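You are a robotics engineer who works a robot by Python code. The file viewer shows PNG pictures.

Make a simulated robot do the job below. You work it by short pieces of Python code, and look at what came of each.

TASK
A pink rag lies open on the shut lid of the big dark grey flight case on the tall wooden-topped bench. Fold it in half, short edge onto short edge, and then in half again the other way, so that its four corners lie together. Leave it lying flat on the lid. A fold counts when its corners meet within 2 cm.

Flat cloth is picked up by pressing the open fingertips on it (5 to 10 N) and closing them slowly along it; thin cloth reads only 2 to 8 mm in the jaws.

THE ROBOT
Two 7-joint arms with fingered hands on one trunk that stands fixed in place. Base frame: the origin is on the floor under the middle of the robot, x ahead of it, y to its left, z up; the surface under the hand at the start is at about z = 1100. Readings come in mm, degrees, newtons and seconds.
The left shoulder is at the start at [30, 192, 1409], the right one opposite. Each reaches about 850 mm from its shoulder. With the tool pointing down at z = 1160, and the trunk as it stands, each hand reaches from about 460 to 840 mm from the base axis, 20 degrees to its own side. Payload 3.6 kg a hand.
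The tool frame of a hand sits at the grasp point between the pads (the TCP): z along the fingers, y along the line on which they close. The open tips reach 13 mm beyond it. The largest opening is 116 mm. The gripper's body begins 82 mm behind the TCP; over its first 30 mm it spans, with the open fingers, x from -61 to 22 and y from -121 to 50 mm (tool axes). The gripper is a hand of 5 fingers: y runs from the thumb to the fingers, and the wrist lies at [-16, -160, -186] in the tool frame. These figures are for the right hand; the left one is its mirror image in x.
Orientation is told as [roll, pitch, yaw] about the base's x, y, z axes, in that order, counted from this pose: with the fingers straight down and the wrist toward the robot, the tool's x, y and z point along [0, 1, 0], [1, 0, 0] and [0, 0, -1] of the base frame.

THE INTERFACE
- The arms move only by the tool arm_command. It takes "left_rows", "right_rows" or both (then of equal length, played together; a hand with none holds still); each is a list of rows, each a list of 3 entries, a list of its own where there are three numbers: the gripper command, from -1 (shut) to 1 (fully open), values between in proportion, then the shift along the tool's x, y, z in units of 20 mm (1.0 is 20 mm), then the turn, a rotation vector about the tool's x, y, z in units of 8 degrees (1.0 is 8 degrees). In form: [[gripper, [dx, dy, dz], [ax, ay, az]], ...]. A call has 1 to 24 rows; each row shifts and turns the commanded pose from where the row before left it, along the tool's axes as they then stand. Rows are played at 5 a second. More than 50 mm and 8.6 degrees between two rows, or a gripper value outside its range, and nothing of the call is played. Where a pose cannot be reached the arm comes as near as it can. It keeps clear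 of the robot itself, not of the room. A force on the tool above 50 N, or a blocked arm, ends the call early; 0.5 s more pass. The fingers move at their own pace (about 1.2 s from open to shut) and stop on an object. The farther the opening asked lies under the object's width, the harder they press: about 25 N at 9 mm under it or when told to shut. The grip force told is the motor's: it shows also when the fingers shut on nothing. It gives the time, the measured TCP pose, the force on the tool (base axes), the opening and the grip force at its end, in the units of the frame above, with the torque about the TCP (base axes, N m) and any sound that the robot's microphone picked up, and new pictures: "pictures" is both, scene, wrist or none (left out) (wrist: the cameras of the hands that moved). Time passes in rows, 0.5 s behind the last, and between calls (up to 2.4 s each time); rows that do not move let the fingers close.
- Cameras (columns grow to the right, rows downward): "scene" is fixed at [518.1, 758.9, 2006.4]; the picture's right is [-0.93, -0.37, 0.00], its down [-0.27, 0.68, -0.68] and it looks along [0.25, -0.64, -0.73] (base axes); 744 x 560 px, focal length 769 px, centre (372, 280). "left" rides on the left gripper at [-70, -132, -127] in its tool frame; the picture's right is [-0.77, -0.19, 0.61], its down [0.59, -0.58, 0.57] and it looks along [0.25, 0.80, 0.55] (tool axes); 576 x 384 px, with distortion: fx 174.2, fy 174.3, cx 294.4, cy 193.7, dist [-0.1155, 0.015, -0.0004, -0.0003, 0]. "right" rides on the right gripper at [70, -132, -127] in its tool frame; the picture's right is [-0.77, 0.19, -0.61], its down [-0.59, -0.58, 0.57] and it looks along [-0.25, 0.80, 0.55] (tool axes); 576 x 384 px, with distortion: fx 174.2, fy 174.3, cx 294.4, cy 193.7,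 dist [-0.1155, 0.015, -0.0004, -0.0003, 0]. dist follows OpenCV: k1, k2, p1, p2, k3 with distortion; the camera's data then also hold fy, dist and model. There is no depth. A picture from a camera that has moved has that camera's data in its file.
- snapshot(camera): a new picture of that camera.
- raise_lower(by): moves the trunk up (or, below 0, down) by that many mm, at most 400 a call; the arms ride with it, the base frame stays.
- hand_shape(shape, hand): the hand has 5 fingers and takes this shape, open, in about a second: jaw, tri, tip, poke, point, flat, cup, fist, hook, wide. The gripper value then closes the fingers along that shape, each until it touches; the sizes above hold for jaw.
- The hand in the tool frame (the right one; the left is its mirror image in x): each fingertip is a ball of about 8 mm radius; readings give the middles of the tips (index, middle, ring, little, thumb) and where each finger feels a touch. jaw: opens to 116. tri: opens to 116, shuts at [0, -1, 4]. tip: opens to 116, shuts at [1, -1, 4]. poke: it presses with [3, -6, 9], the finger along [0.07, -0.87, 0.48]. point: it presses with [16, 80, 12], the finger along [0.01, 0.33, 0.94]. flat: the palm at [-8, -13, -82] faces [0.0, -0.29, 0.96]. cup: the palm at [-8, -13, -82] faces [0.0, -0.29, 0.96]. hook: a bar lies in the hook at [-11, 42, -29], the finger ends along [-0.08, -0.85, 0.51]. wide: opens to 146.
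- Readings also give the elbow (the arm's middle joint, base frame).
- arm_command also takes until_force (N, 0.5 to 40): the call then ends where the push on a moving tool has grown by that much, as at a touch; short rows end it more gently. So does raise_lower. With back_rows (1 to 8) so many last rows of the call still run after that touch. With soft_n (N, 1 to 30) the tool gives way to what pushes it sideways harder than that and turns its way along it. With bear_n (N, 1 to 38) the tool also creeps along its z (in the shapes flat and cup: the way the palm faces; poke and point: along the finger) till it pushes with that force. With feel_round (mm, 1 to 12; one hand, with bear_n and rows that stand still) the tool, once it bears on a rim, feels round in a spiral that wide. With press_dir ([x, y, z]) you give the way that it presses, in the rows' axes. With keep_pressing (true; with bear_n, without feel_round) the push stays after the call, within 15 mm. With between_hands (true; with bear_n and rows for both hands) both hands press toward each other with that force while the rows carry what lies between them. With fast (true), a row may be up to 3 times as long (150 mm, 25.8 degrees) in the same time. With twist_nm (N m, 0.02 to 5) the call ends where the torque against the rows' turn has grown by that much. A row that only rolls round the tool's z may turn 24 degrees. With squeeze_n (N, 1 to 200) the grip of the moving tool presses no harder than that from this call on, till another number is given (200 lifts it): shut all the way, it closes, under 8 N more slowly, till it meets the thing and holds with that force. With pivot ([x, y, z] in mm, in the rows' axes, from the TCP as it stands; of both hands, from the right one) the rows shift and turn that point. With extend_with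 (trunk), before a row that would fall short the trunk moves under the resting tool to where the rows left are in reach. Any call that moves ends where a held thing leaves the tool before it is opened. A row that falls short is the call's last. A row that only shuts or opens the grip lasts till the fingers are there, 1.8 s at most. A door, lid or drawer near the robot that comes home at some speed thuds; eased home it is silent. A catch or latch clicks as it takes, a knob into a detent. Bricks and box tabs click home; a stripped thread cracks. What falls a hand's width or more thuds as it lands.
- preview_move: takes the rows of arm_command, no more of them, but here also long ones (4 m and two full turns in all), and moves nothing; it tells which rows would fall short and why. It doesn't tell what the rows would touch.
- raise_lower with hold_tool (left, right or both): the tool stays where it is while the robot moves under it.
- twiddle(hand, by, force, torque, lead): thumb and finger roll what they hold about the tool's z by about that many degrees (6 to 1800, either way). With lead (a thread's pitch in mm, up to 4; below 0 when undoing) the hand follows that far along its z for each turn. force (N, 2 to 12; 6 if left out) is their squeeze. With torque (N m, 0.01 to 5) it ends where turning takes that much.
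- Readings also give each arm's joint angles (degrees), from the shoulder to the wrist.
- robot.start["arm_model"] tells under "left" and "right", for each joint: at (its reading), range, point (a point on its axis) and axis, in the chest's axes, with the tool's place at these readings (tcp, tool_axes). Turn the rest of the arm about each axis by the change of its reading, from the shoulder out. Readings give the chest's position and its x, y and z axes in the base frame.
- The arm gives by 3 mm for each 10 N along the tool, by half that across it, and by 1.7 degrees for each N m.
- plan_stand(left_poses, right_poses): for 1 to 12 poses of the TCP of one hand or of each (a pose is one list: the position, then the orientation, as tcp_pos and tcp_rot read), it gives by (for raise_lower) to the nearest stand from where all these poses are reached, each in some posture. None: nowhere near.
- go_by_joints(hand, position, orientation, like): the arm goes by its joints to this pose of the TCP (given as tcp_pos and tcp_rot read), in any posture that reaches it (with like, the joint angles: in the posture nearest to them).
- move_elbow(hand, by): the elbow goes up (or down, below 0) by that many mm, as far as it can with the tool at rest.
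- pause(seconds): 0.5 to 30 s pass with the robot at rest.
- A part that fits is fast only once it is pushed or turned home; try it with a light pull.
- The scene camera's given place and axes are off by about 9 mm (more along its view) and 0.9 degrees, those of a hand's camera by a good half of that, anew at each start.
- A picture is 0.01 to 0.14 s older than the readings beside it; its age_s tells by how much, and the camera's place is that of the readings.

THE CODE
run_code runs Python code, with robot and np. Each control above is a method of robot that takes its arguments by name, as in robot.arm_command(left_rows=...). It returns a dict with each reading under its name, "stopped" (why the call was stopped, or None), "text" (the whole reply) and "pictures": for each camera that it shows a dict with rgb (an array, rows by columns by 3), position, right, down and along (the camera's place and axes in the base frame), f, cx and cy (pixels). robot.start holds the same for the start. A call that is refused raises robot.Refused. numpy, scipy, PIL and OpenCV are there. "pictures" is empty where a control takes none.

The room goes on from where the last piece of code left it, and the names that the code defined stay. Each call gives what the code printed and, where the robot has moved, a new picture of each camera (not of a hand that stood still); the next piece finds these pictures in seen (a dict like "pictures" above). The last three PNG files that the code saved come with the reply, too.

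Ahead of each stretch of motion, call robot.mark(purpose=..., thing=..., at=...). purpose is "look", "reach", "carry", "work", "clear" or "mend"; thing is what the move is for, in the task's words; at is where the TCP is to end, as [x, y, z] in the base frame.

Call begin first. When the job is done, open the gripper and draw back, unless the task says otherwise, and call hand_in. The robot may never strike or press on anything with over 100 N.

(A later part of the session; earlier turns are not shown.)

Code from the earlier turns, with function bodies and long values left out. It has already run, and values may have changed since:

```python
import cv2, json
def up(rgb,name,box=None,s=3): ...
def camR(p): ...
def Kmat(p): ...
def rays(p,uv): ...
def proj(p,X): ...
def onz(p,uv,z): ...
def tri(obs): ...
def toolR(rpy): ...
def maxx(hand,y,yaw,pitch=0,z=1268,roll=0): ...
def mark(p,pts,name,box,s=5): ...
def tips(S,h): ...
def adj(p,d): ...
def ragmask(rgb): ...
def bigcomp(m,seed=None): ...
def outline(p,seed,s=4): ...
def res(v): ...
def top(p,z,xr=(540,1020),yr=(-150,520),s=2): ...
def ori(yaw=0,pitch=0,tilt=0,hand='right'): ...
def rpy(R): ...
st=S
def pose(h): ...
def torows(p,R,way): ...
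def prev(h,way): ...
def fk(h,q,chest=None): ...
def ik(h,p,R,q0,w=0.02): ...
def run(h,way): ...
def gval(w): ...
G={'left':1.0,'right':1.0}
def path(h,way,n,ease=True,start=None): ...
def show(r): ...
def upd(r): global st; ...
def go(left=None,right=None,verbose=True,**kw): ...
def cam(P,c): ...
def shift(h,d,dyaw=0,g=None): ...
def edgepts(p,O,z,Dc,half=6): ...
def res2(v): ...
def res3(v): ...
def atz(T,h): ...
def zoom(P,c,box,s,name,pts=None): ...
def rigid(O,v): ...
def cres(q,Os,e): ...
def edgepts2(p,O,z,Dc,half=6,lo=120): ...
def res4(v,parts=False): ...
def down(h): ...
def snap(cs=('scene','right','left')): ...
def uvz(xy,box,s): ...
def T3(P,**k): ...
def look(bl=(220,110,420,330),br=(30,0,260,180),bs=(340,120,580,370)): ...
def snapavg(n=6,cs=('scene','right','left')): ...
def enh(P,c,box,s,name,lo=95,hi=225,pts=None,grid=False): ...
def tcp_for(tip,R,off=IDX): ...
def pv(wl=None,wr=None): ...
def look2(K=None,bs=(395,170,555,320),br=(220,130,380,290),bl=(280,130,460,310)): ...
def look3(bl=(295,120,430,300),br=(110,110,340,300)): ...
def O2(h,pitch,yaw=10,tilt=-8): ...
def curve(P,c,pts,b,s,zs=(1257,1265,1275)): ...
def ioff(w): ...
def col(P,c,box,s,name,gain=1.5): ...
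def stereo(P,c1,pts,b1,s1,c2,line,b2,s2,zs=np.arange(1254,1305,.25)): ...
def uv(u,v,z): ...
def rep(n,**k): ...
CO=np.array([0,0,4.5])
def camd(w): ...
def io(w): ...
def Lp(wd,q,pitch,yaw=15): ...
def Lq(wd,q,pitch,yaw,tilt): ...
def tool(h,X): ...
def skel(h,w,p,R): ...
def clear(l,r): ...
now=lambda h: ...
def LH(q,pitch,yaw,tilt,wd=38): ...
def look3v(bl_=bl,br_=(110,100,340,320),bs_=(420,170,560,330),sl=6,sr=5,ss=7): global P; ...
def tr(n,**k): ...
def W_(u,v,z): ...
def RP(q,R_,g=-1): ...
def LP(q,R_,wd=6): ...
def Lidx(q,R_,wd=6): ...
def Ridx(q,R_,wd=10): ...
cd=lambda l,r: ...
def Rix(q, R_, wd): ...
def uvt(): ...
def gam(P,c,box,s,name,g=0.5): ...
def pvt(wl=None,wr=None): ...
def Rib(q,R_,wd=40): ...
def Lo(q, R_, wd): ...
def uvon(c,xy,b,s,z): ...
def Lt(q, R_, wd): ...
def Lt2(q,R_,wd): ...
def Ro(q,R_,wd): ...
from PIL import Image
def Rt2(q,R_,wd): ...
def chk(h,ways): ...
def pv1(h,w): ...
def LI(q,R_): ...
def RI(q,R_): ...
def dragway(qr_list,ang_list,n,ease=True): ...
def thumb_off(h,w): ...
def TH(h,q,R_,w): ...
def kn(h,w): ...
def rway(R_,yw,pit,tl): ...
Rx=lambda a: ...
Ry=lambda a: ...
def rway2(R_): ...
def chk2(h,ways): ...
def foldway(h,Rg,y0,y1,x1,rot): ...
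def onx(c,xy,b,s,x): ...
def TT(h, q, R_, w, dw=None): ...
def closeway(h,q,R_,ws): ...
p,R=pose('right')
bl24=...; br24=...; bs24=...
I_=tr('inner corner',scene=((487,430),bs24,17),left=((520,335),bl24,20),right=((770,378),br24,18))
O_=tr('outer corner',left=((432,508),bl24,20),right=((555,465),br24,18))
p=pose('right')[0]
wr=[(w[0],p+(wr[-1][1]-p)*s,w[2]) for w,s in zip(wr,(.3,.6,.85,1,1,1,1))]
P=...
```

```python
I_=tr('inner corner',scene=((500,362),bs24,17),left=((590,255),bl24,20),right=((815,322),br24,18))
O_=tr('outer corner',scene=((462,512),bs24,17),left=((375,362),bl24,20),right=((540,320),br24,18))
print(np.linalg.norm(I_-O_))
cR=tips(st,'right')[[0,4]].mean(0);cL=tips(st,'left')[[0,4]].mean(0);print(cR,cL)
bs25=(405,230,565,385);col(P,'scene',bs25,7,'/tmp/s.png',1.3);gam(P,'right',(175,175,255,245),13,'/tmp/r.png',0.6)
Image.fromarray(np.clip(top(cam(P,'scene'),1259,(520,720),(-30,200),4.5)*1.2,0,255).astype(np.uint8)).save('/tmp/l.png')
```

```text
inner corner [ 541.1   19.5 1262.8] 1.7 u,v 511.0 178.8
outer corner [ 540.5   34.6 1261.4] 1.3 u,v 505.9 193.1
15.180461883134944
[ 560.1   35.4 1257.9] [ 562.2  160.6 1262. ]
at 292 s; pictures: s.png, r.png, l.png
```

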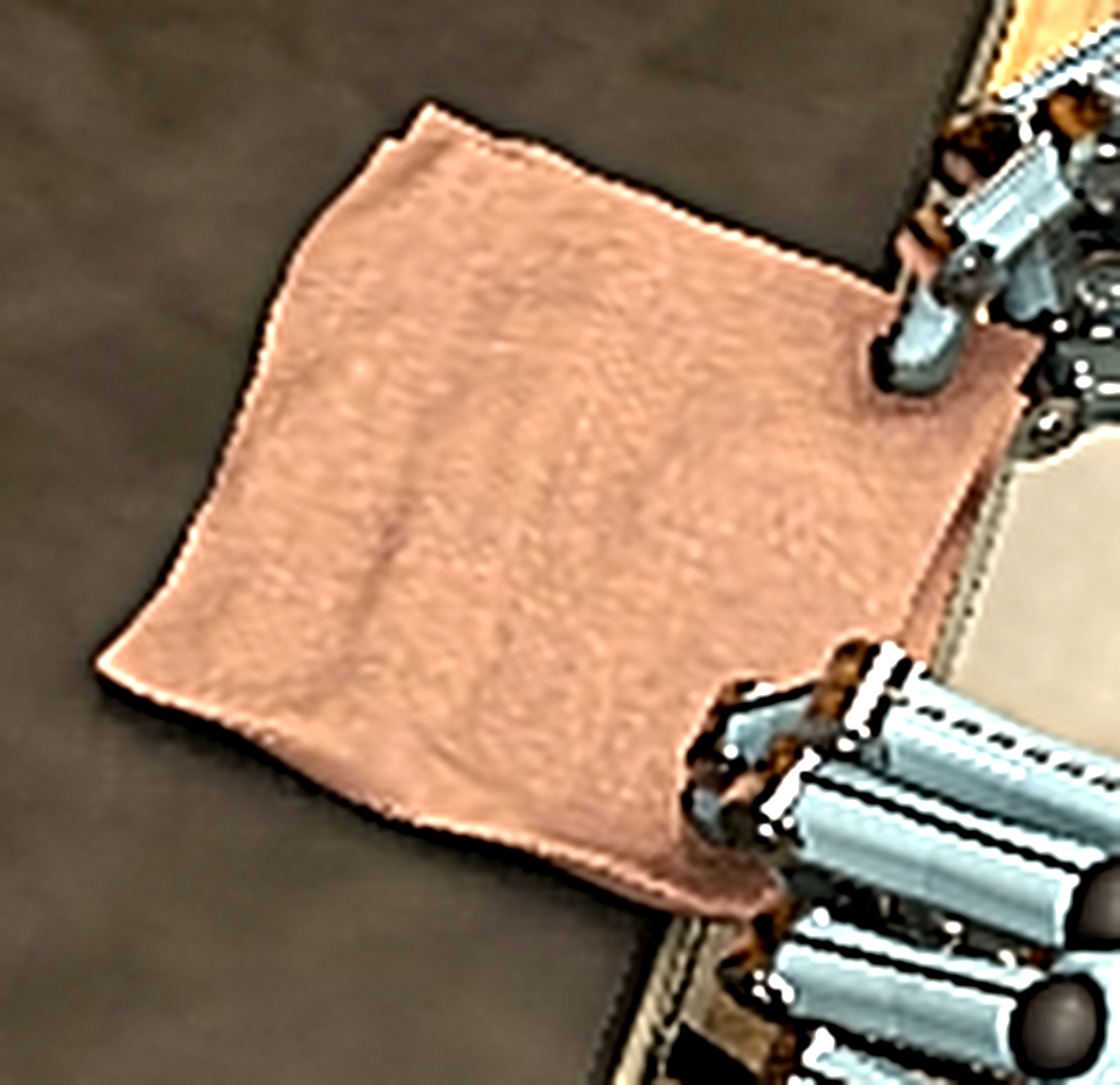

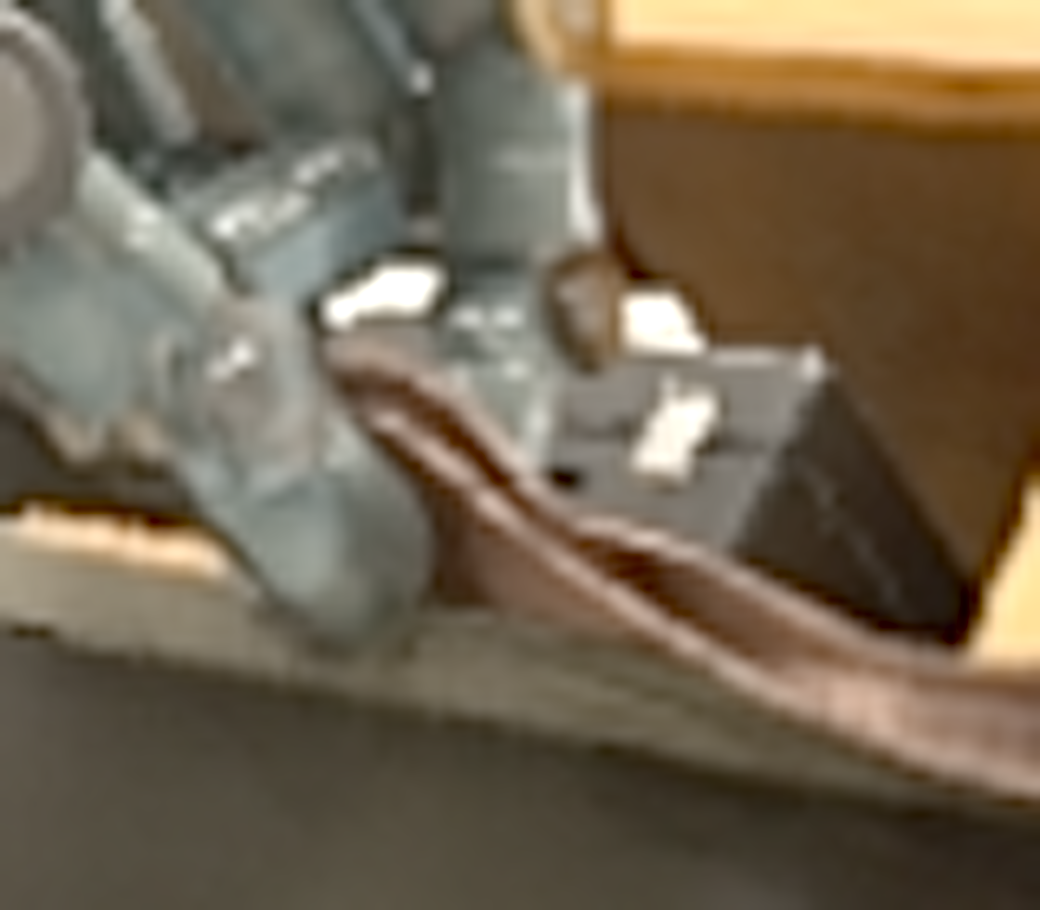

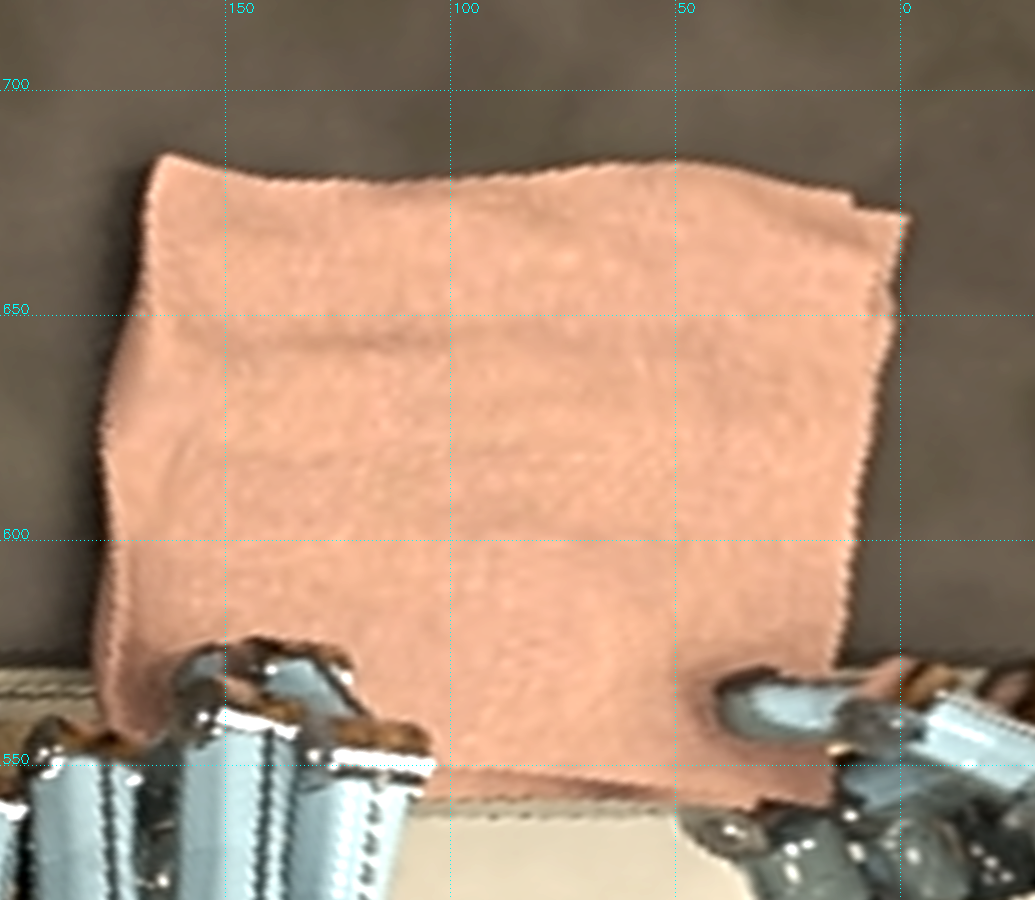

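```python
robot.mark(purpose='mend',thing='pink rag: even out the two held corners',at=[558,26,1262])
p,R=pose('right');g=G['right']
wr=[(g,p,R),(g,p,R),(g,p+[0,-6,1],R)]
r=go(right=wr,verbose=False,squeeze_n=5);print(tips(st,'right')[[0,4]],st['right_fingertips'][0],st['right_fingertips'][4])
r=go(right=[now('right')]*2,verbose=False,squeeze_n=10);print(tips(st,'right')[[0,4]],st['right_fingertips'][0],st['right_fingertips'][4])
P=snapavg(12);bl24=(383,158,433,203);br24=(265,200,325,250);bs24=(525,252,575,312)
gam(P,'left',bl24,20,'/tmp/l.png',0.6);gam(P,'right',br24,18,'/tmp/r.png',0.6);gam(P,'scene',bs24,17,'/tmp/s.png',0.8)
```

```text
stopped None; time_s 293.4; left_tcp_pos [560.4, 163.4, 1265.0]; left_tcp_rot [-12.1, -61.7, -7.9]; left_wrist_force [0.5, -0.8, 0.3]; left_gripper_width 10.5; left_grasp_force 10.0; right_tcp_pos [557.0, 26.8, 1260.7]; right_tcp_rot [30.6, -74.2, 13.2]; right_wrist_force [0.0, -0.2, 0.3]; right_gripper_width 9.8; right_grasp_force 5.6; 
[[ 560.3   31.1 1265.6]
 [ 555.8   29.5 1248.5]] [1.6, 5.9, 4.1] [1.1, -11.9, 3.9]
stopped None; time_s 294.3; left_tcp_pos [560.5, 163.6, 1265.0]; left_tcp_rot [-12.0, -61.7, -7.8]; left_wrist_force [-0.2, -1.0, 0.7]; left_gripper_width 10.5; left_grasp_force 9.7; right_tcp_pos [557.1, 26.9, 1260.9]; right_tcp_rot [30.6, -74.2, 13.2]; right_wrist_force [-0.7, 0.6, -0.1]; right_gripper_width 0.0; right_grasp_force 10.4; 
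[[ 559.5   30.8 1264.5]
 [ 555.6   30.3 1249.4]] [1.7, 4.3, 3.5] [1.9, -11.3, 4.0]
at 294 s; pictures: scene, right, l.png, r.png, s.png
```

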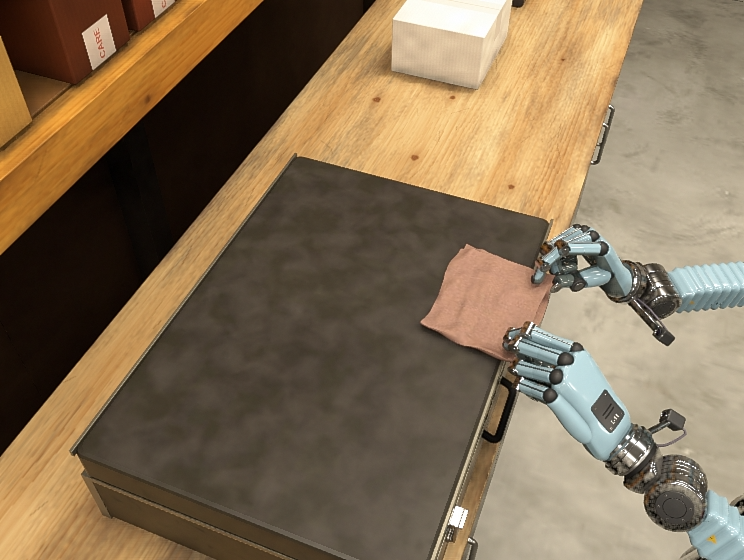

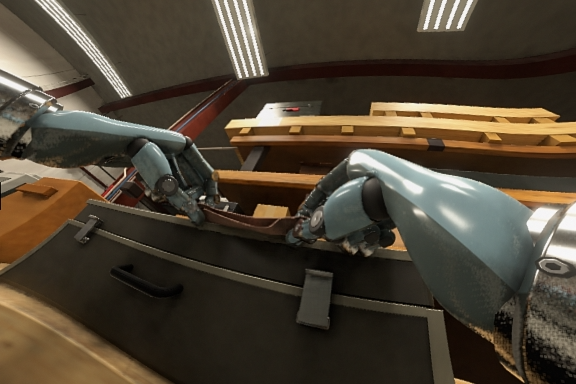

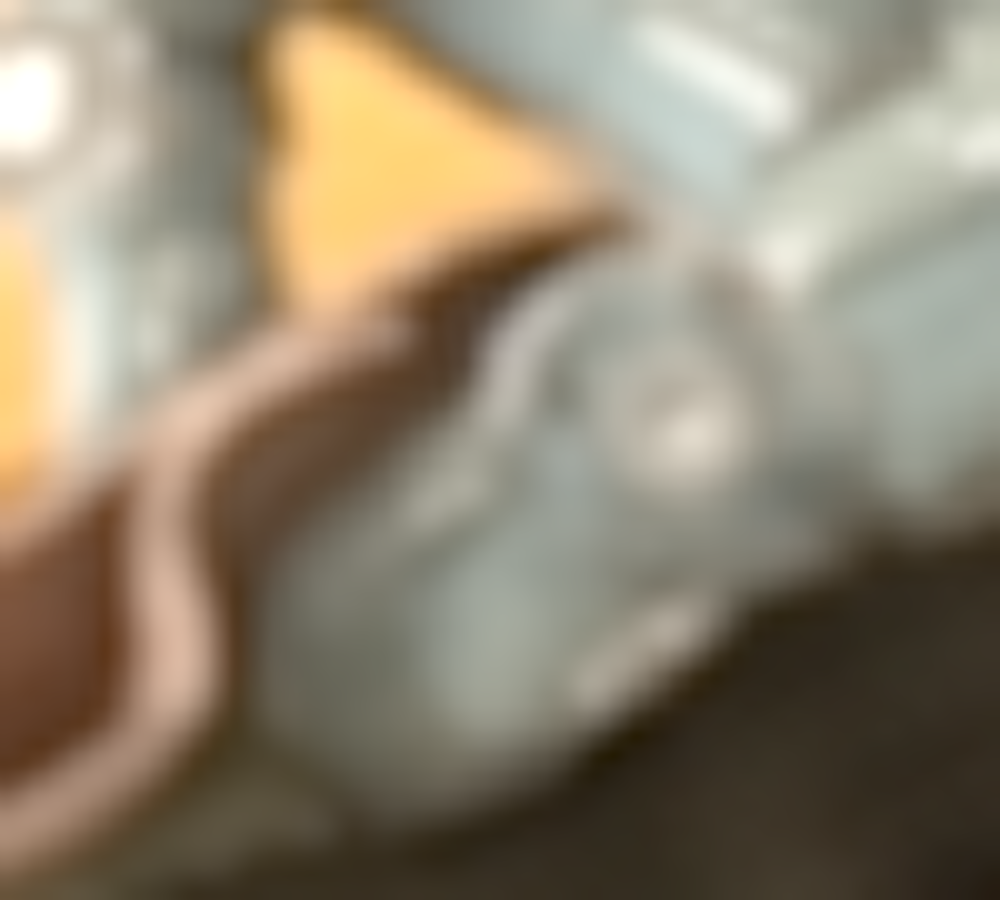

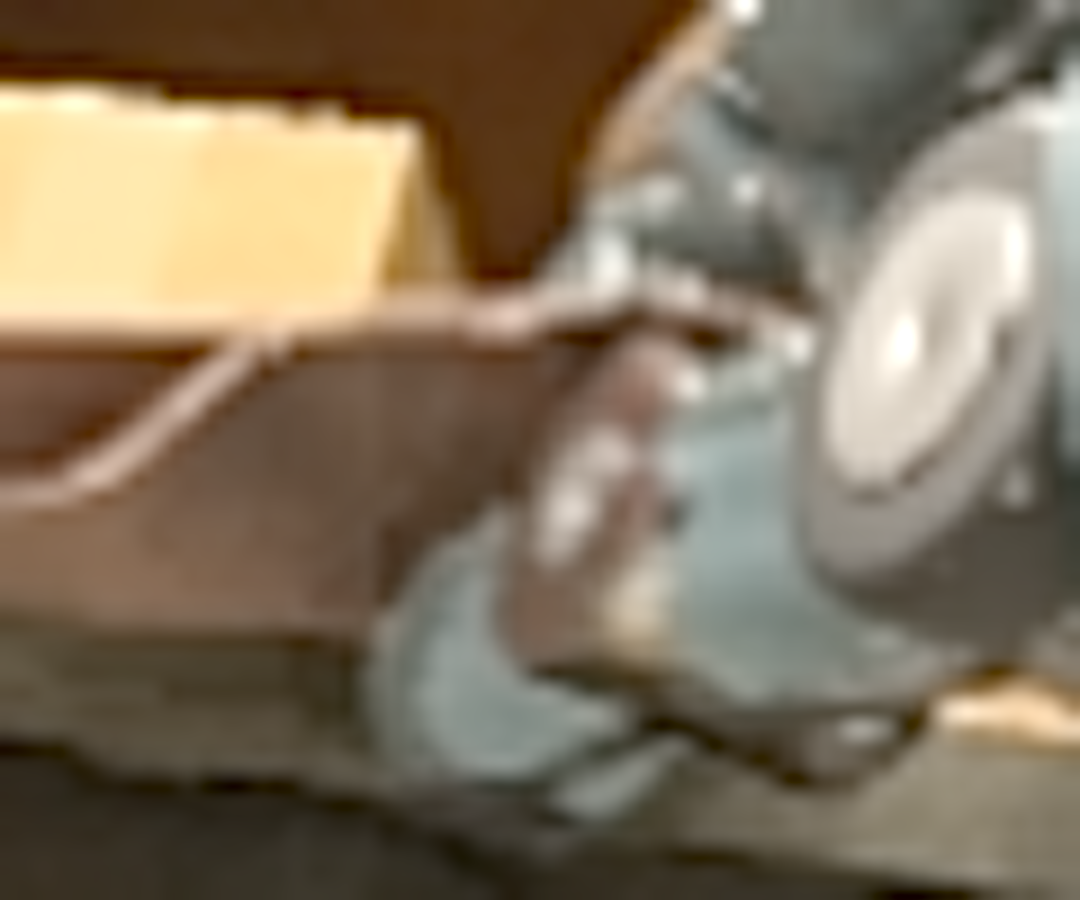

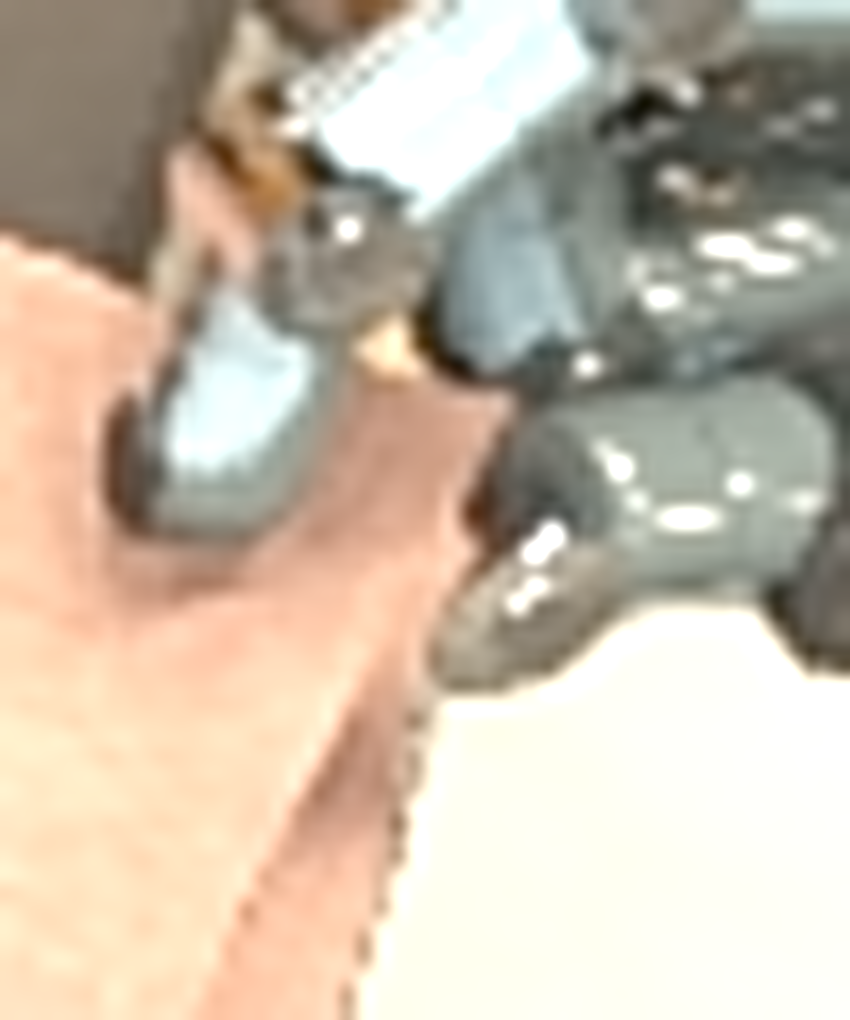

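```python
p,R=pose('right');g=G['right']
wr=[(g,p,R),(g,p,R),(g,p+[0.5,-6,0.5],R)]
r=go(right=wr,verbose=False,squeeze_n=5.5);print(tips(st,'left')[[0,4]],tips(st,'right')[[0,4]],st['right_fingertips'][0],st['right_fingertips'][4])
P=snapavg(12);bl24=(386,156,436,201);br24=(265,200,325,250);bs24=(527,249,577,309)
gam(P,'left',bl24,20,'/tmp/l.png',0.6);gam(P,'right',br24,18,'/tmp/r.png',0.6);gam(P,'scene',bs24,17,'/tmp/s.png',0.8)
```

```text
stopped None; time_s 295.4; left_tcp_pos [561.1, 161.5, 1264.6]; left_tcp_rot [-12.1, -61.8, -7.9]; left_wrist_force [-0.8, -3.3, 0.5]; left_gripper_width 10.4; left_grasp_force 9.7; right_tcp_pos [559.2, 20.2, 1262.3]; right_tcp_rot [30.6, -74.3, 13.4]; right_wrist_force [-0.4, 2.8, 1.3]; right_gripper_width 9.1; right_grasp_force 5.7; 
[[ 567.   158.5 1268.6]
 [ 558.6  158.3 1254.7]] [[ 561.6   24.1 1265.9]
 [ 557.7   23.6 1250.8]] [1.7, 4.3, 3.5] [1.9, -11.3, 4.0]
at 295 s; pictures: scene, right, l.png, r.png, s.png
```

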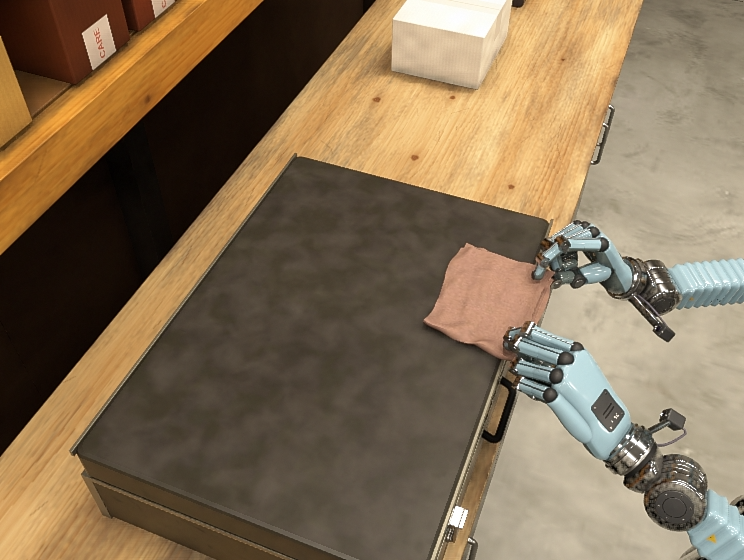

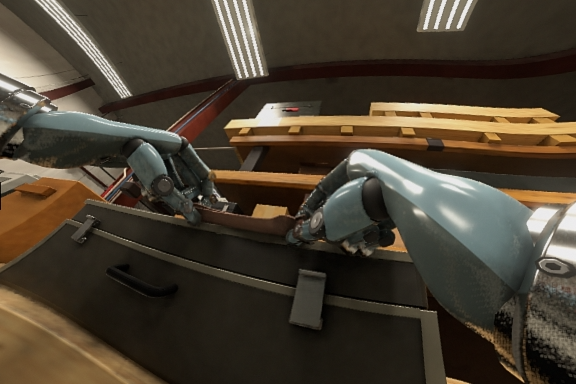

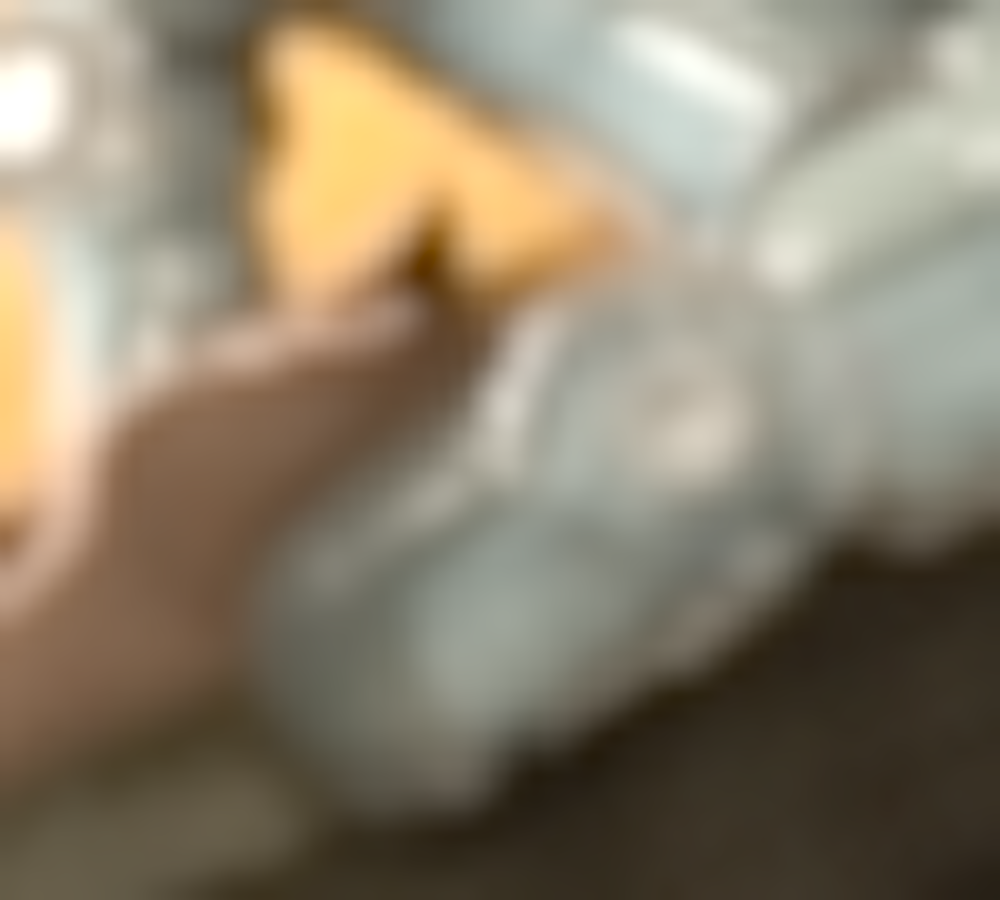

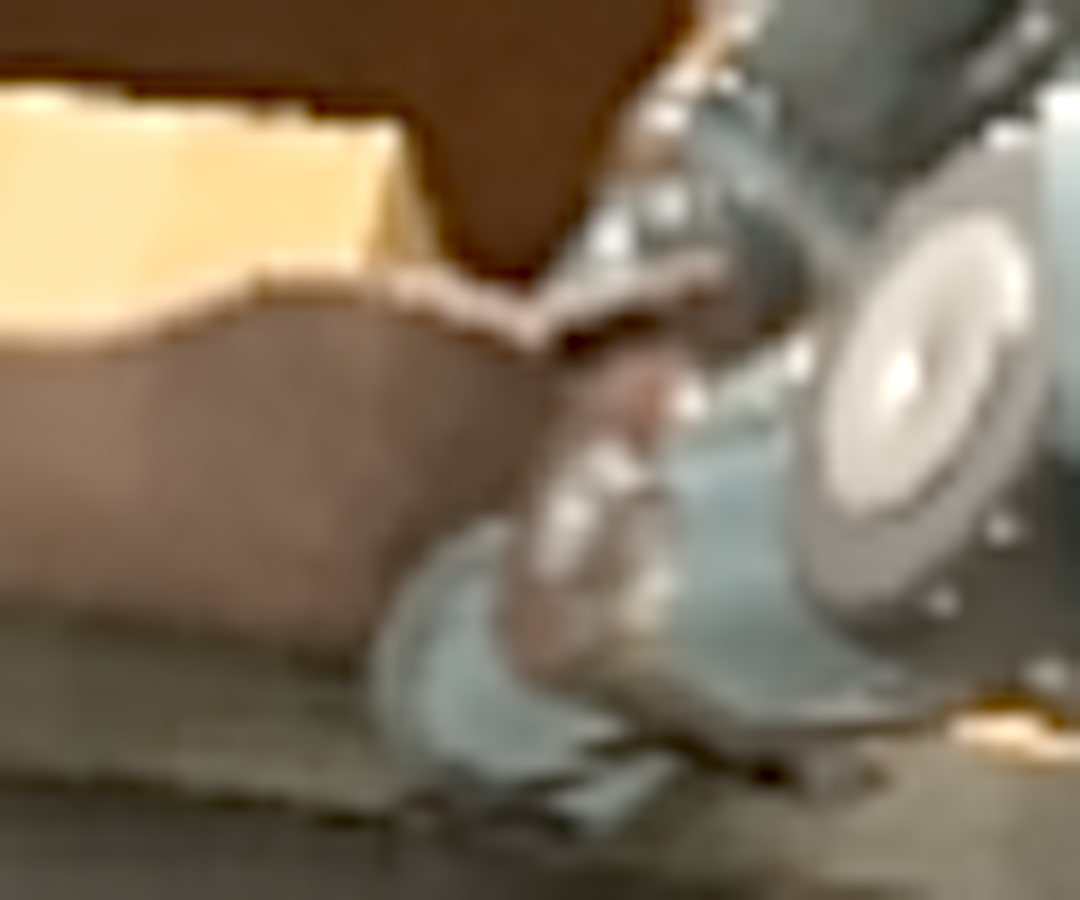

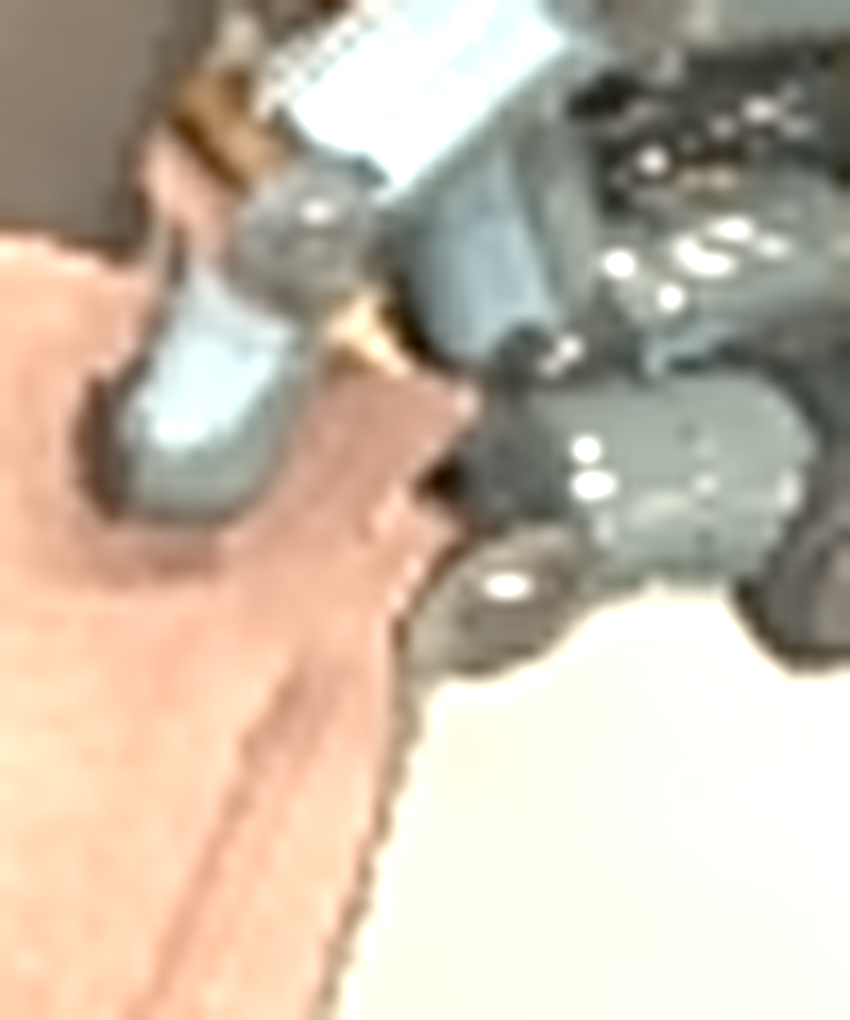

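```python
I_=tr('inner corner',scene=((478,395),bs24,17),left=((440,205),bl24,20),right=((718,262),br24,18))
O_=tr('outer corner',scene=((460,520),bs24,17),left=((422,305),bl24,20),right=((540,330),br24,18))
print(np.linalg.norm(I_-O_))
col(P,'scene',bs25,7,'/tmp/s.png',1.3);gam(P,'right',(175,175,325,255),7.5,'/tmp/r.png',0.6)
Image.fromarray(np.clip(top(cam(P,'scene'),1259,(520,720),(-30,200),4.5)*1.2,0,255).astype(np.uint8)).save('/tmp/l.png')
```

```text
inner corner [ 542.4   14.8 1269.2] 0.8 u,v 513.6 174.7
outer corner [ 540.3   22.5 1262.9] 0.6 u,v 509.3 181.4
10.136051337527036
at 295 s; pictures: s.png, r.png, l.png
```

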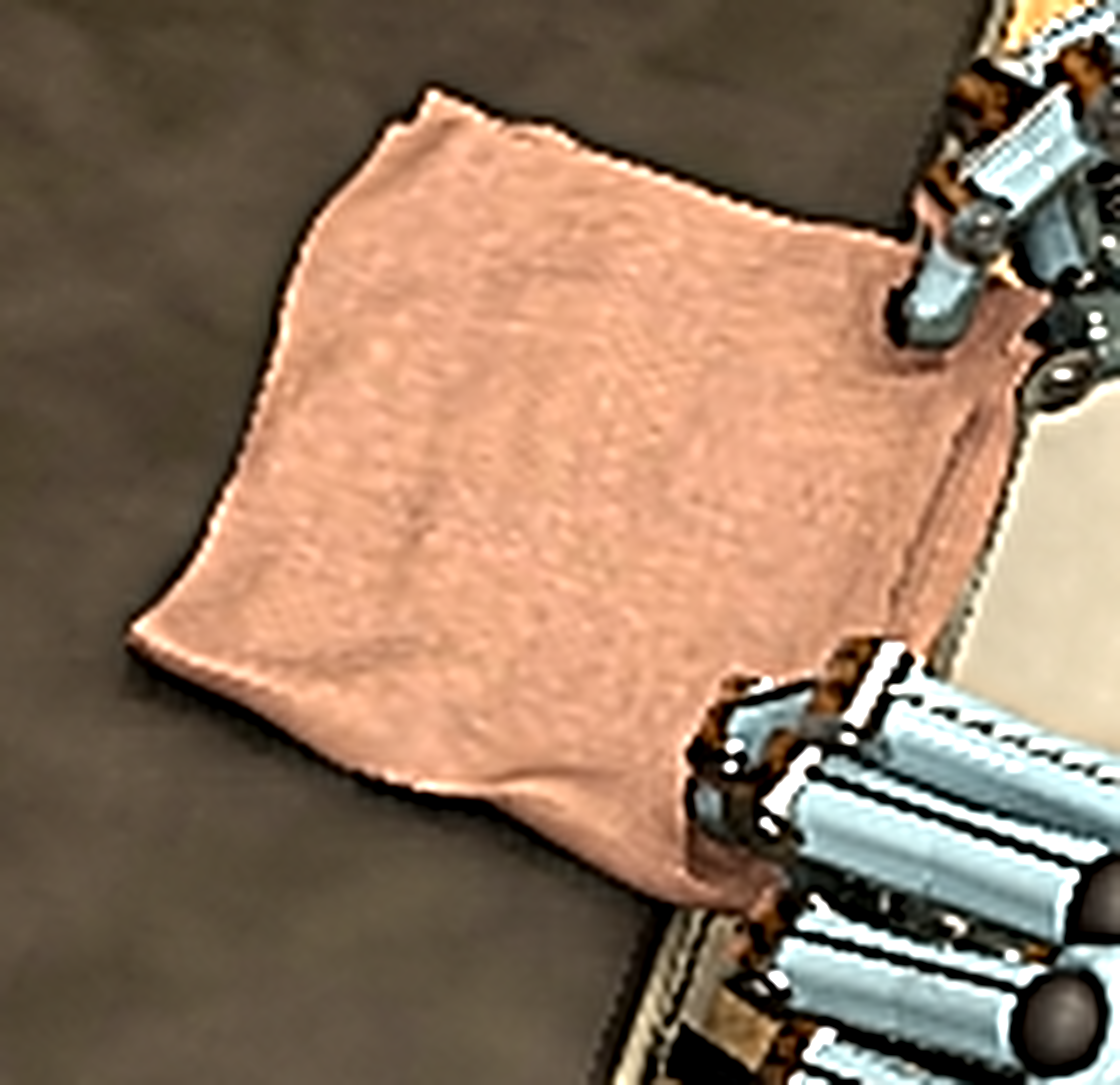

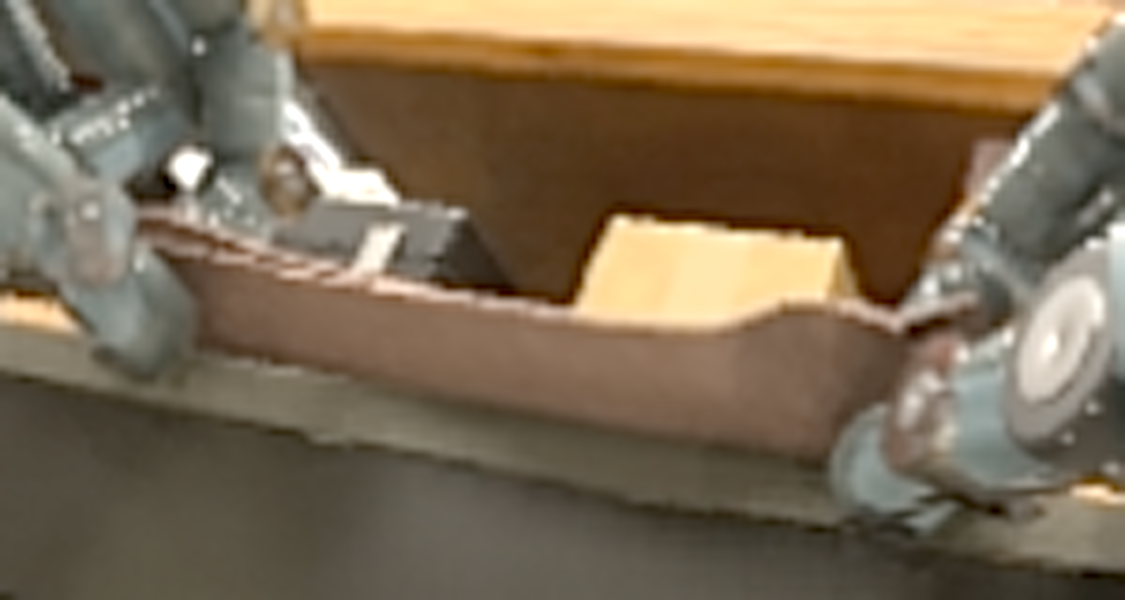

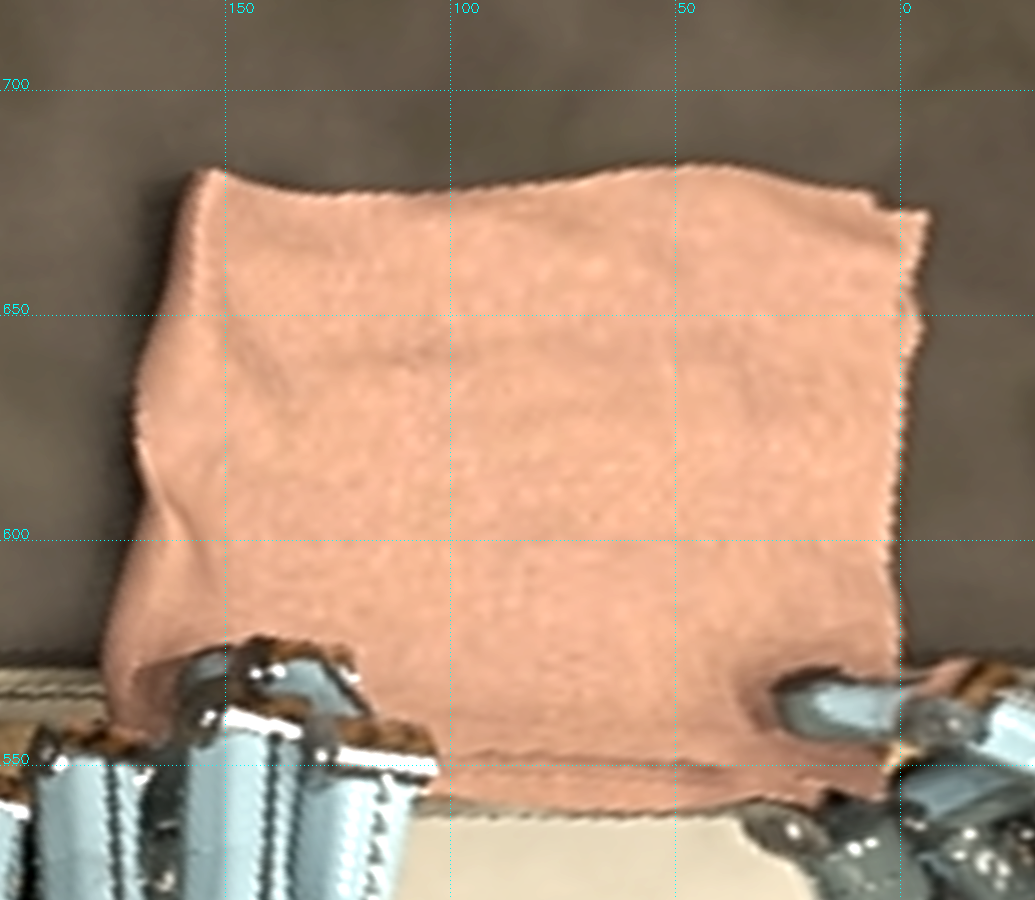

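```python
print(CO); print(st['text'])
P=snapavg(8)
bs25=(405,230,565,385)
col(P,'scene',bs25,7,'/tmp/s.png')
Image.fromarray(top(cam(P,'scene'),1260,(510,730),(-60,220),4)).save('/tmp/t.png')
Image.fromarray(np.vstack([cv2.resize(P['left']['rgb'],None,fx=1.6,fy=1.6),cv2.resize(P['right']['rgb'],None,fx=1.6,fy=1.6)])).save('/tmp/w.png')
```

```text
[0.  0.  4.5]
time_s: 295.4
left_tcp_pos: [561.1, 161.5, 1264.6]
left_tcp_rot: [-12.1, -61.8, -7.9]
left_wrist_force: [-0.8, -3.3, 0.5]
left_moment: [0.01, -0.01, -0.02]
left_gripper_width: 10.4
left_grasp_force: 9.7
left_shape: tip
left_fingertips: [[-1.3, 6.5, 4.0], [8.5, -19.7, -44.0], [25.8, -24.8, -65.8], [37.9, -26.6, -72.0], [-2.8, -9.7, 3.6]]
left_joint angles: [3.4, 24.4, -6.5, 113.8, -3.6, -1.7, 35.9]
left_elbow: [69.1, 319.5, 1129.0]
right_tcp_pos: [559.2, 20.2, 1262.3]
right_tcp_rot: [30.6, -74.3, 13.4]
right_wrist_force: [-0.4, 2.8, 1.3]
right_moment: [0.03, 0.02, 0.03]
right_gripper_width: 9.1
right_grasp_force: 5.7
right_shape: tip
right_fingertips: [[1.7, 4.3, 3.5], [-8.6, -20.1, -53.6], [-25.9, -25.4, -64.2], [-37.7, -27.2, -71.4], [1.9, -11.3, 4.0]]
right_joint angles: [19.4, 21.2, -30.1, 92.5, -156.9, -26.8, -164.6]
right_elbow: [152.8, -285.4, 1138.2]
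right joints allow a turn about the tool's z of: [30.0, -50.0]
trunk travel left (down, up): [-603.0, 159.0]
chest position: [2.4, 0.7, 1410.1]
chest axes: [[1.0, 0.0, -0.0074], [0.0, 1.0, -0.0001], [0.0074, 0.0001, 1.0]]
at 295 s; pictures: s.png, t.png, w.png
```

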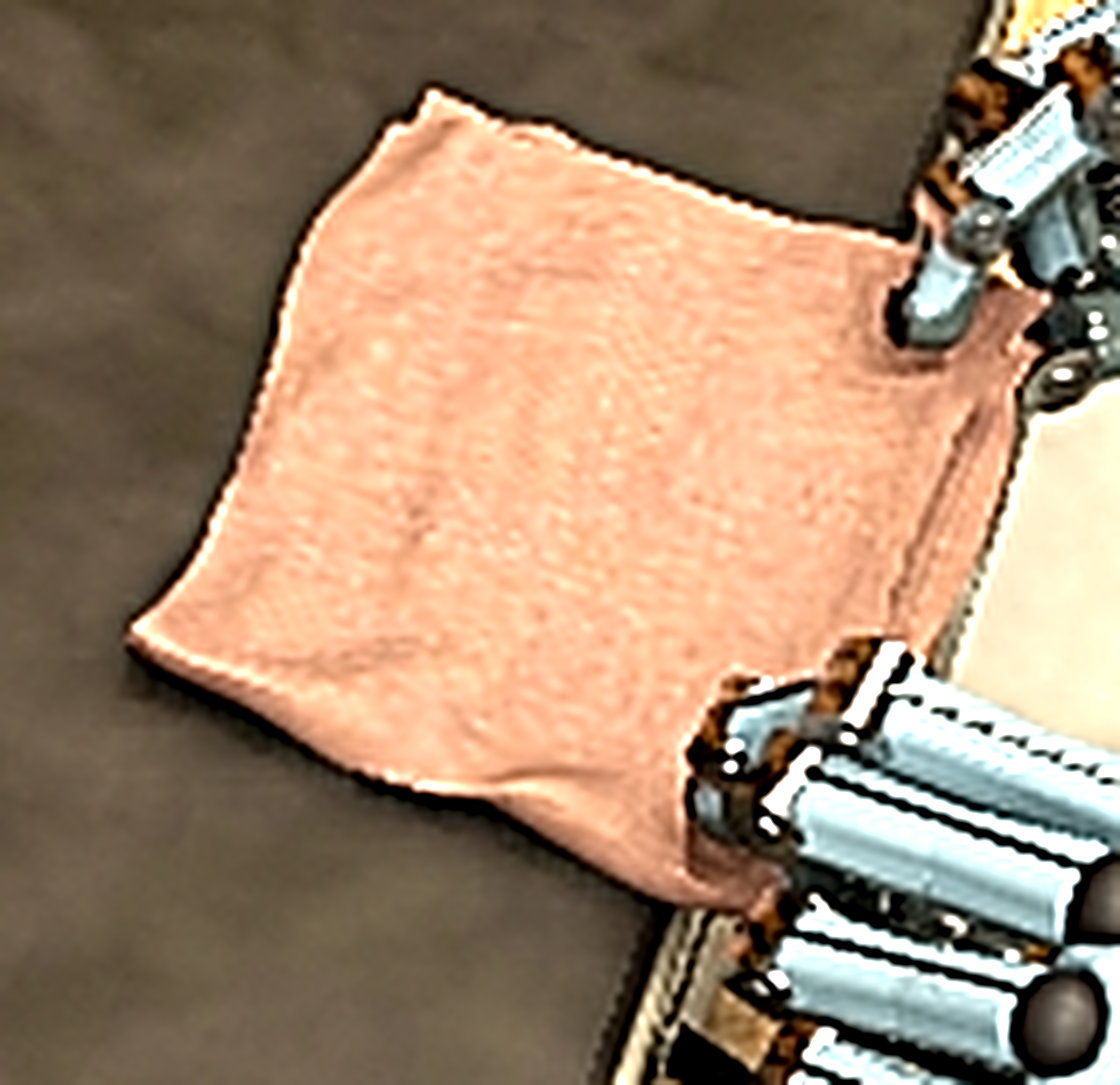

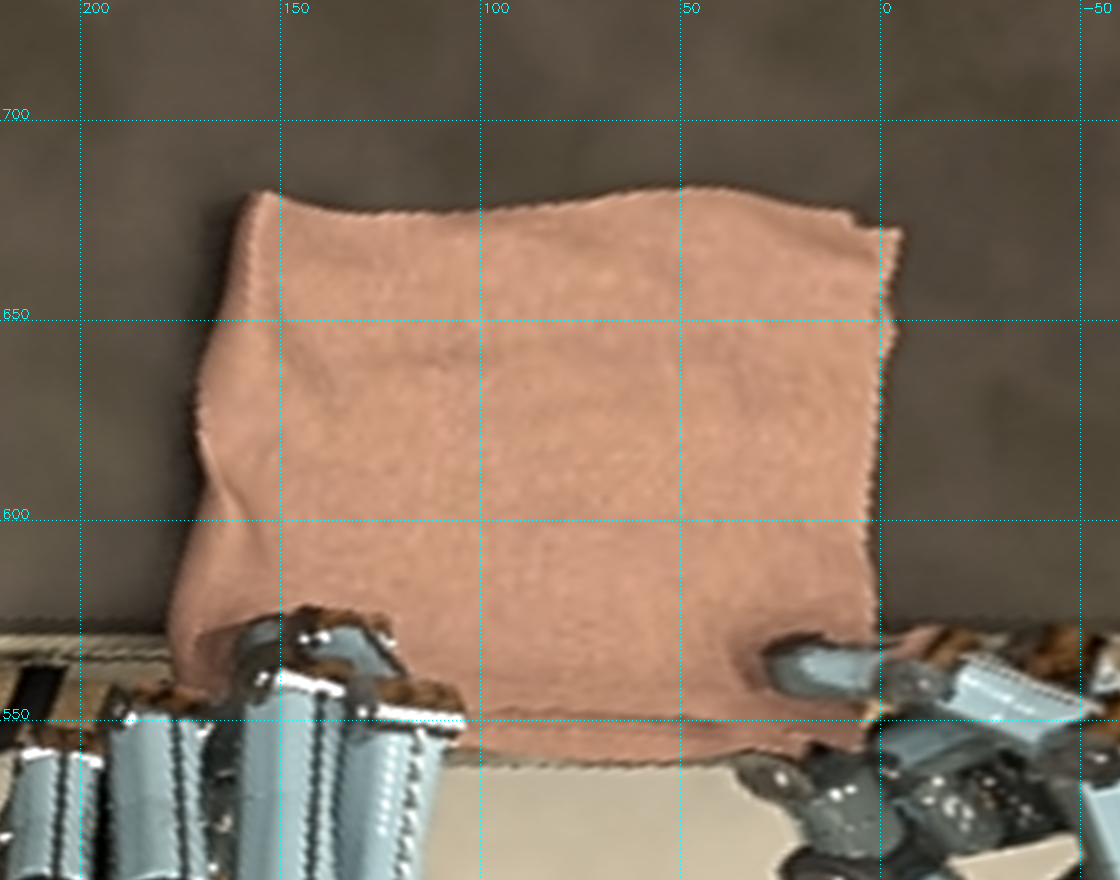

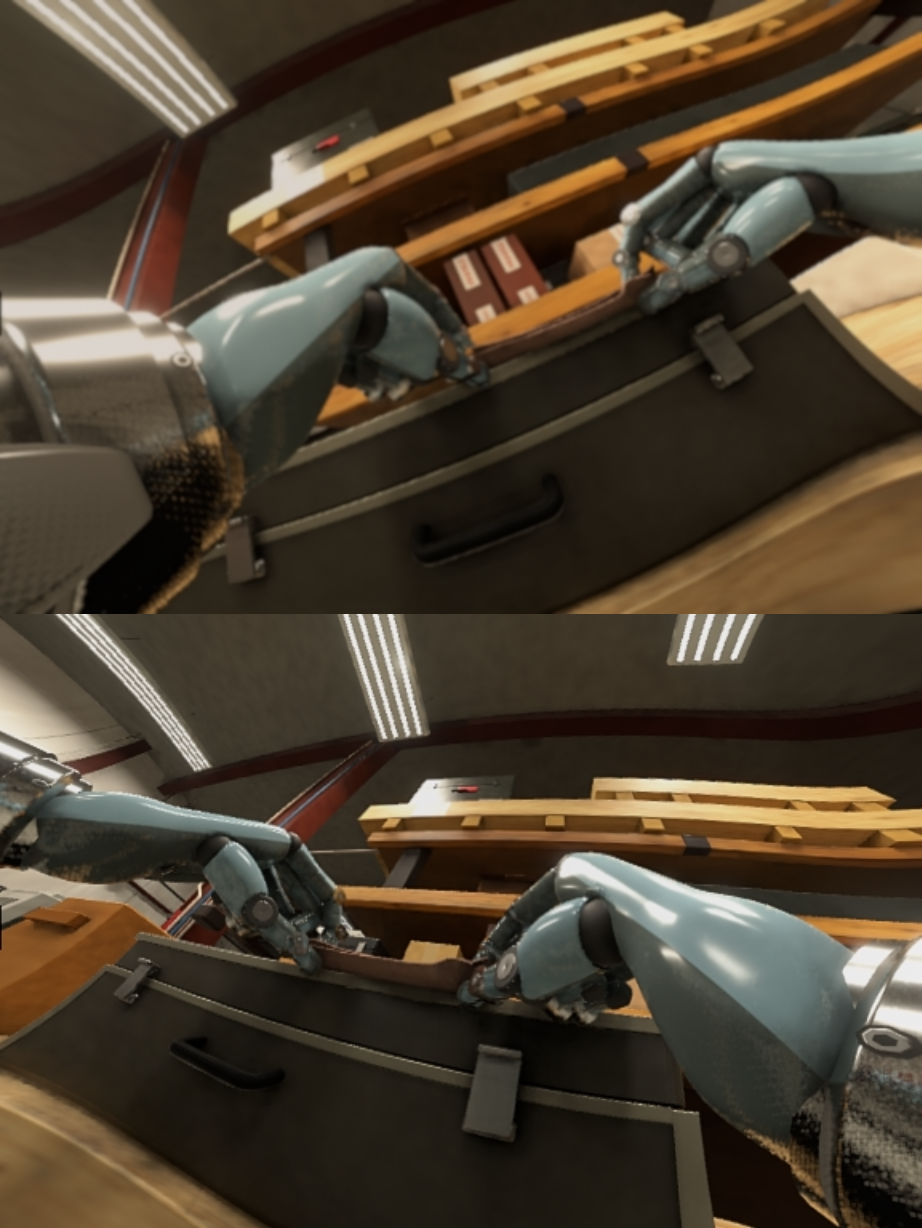

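```python
b1=(515,240,570,300);col(P,'scene',b1,16,'/tmp/s.png',gain=1.2)
bL=(365,140,435,210);gam(P,'left',bL,13,'/tmp/l.png')
bR=(255,200,335,270);gam(P,'right',bR,13,'/tmp/r.png')
for c,b,s in [('scene',b1,16),('left',bL,13),('right',bR,13)]:
    print(c,((proj(cam(P,c),np.array([(542.4,14.8,1269.2),(540.3,22.5,1262.9),(559.7,23.9,1258.4)]))+.5-np.array(b[:2]))*s).round())
```

```text
scene [[634. 520.]
 [625. 639.]
 [389. 623.]]
left [[564. 331.]
 [545. 411.]
 [477. 563.]]
right [[646. 190.]
 [528. 233.]
 [534. 404.]]
at 295 s; pictures: s.png, l.png, r.png
```

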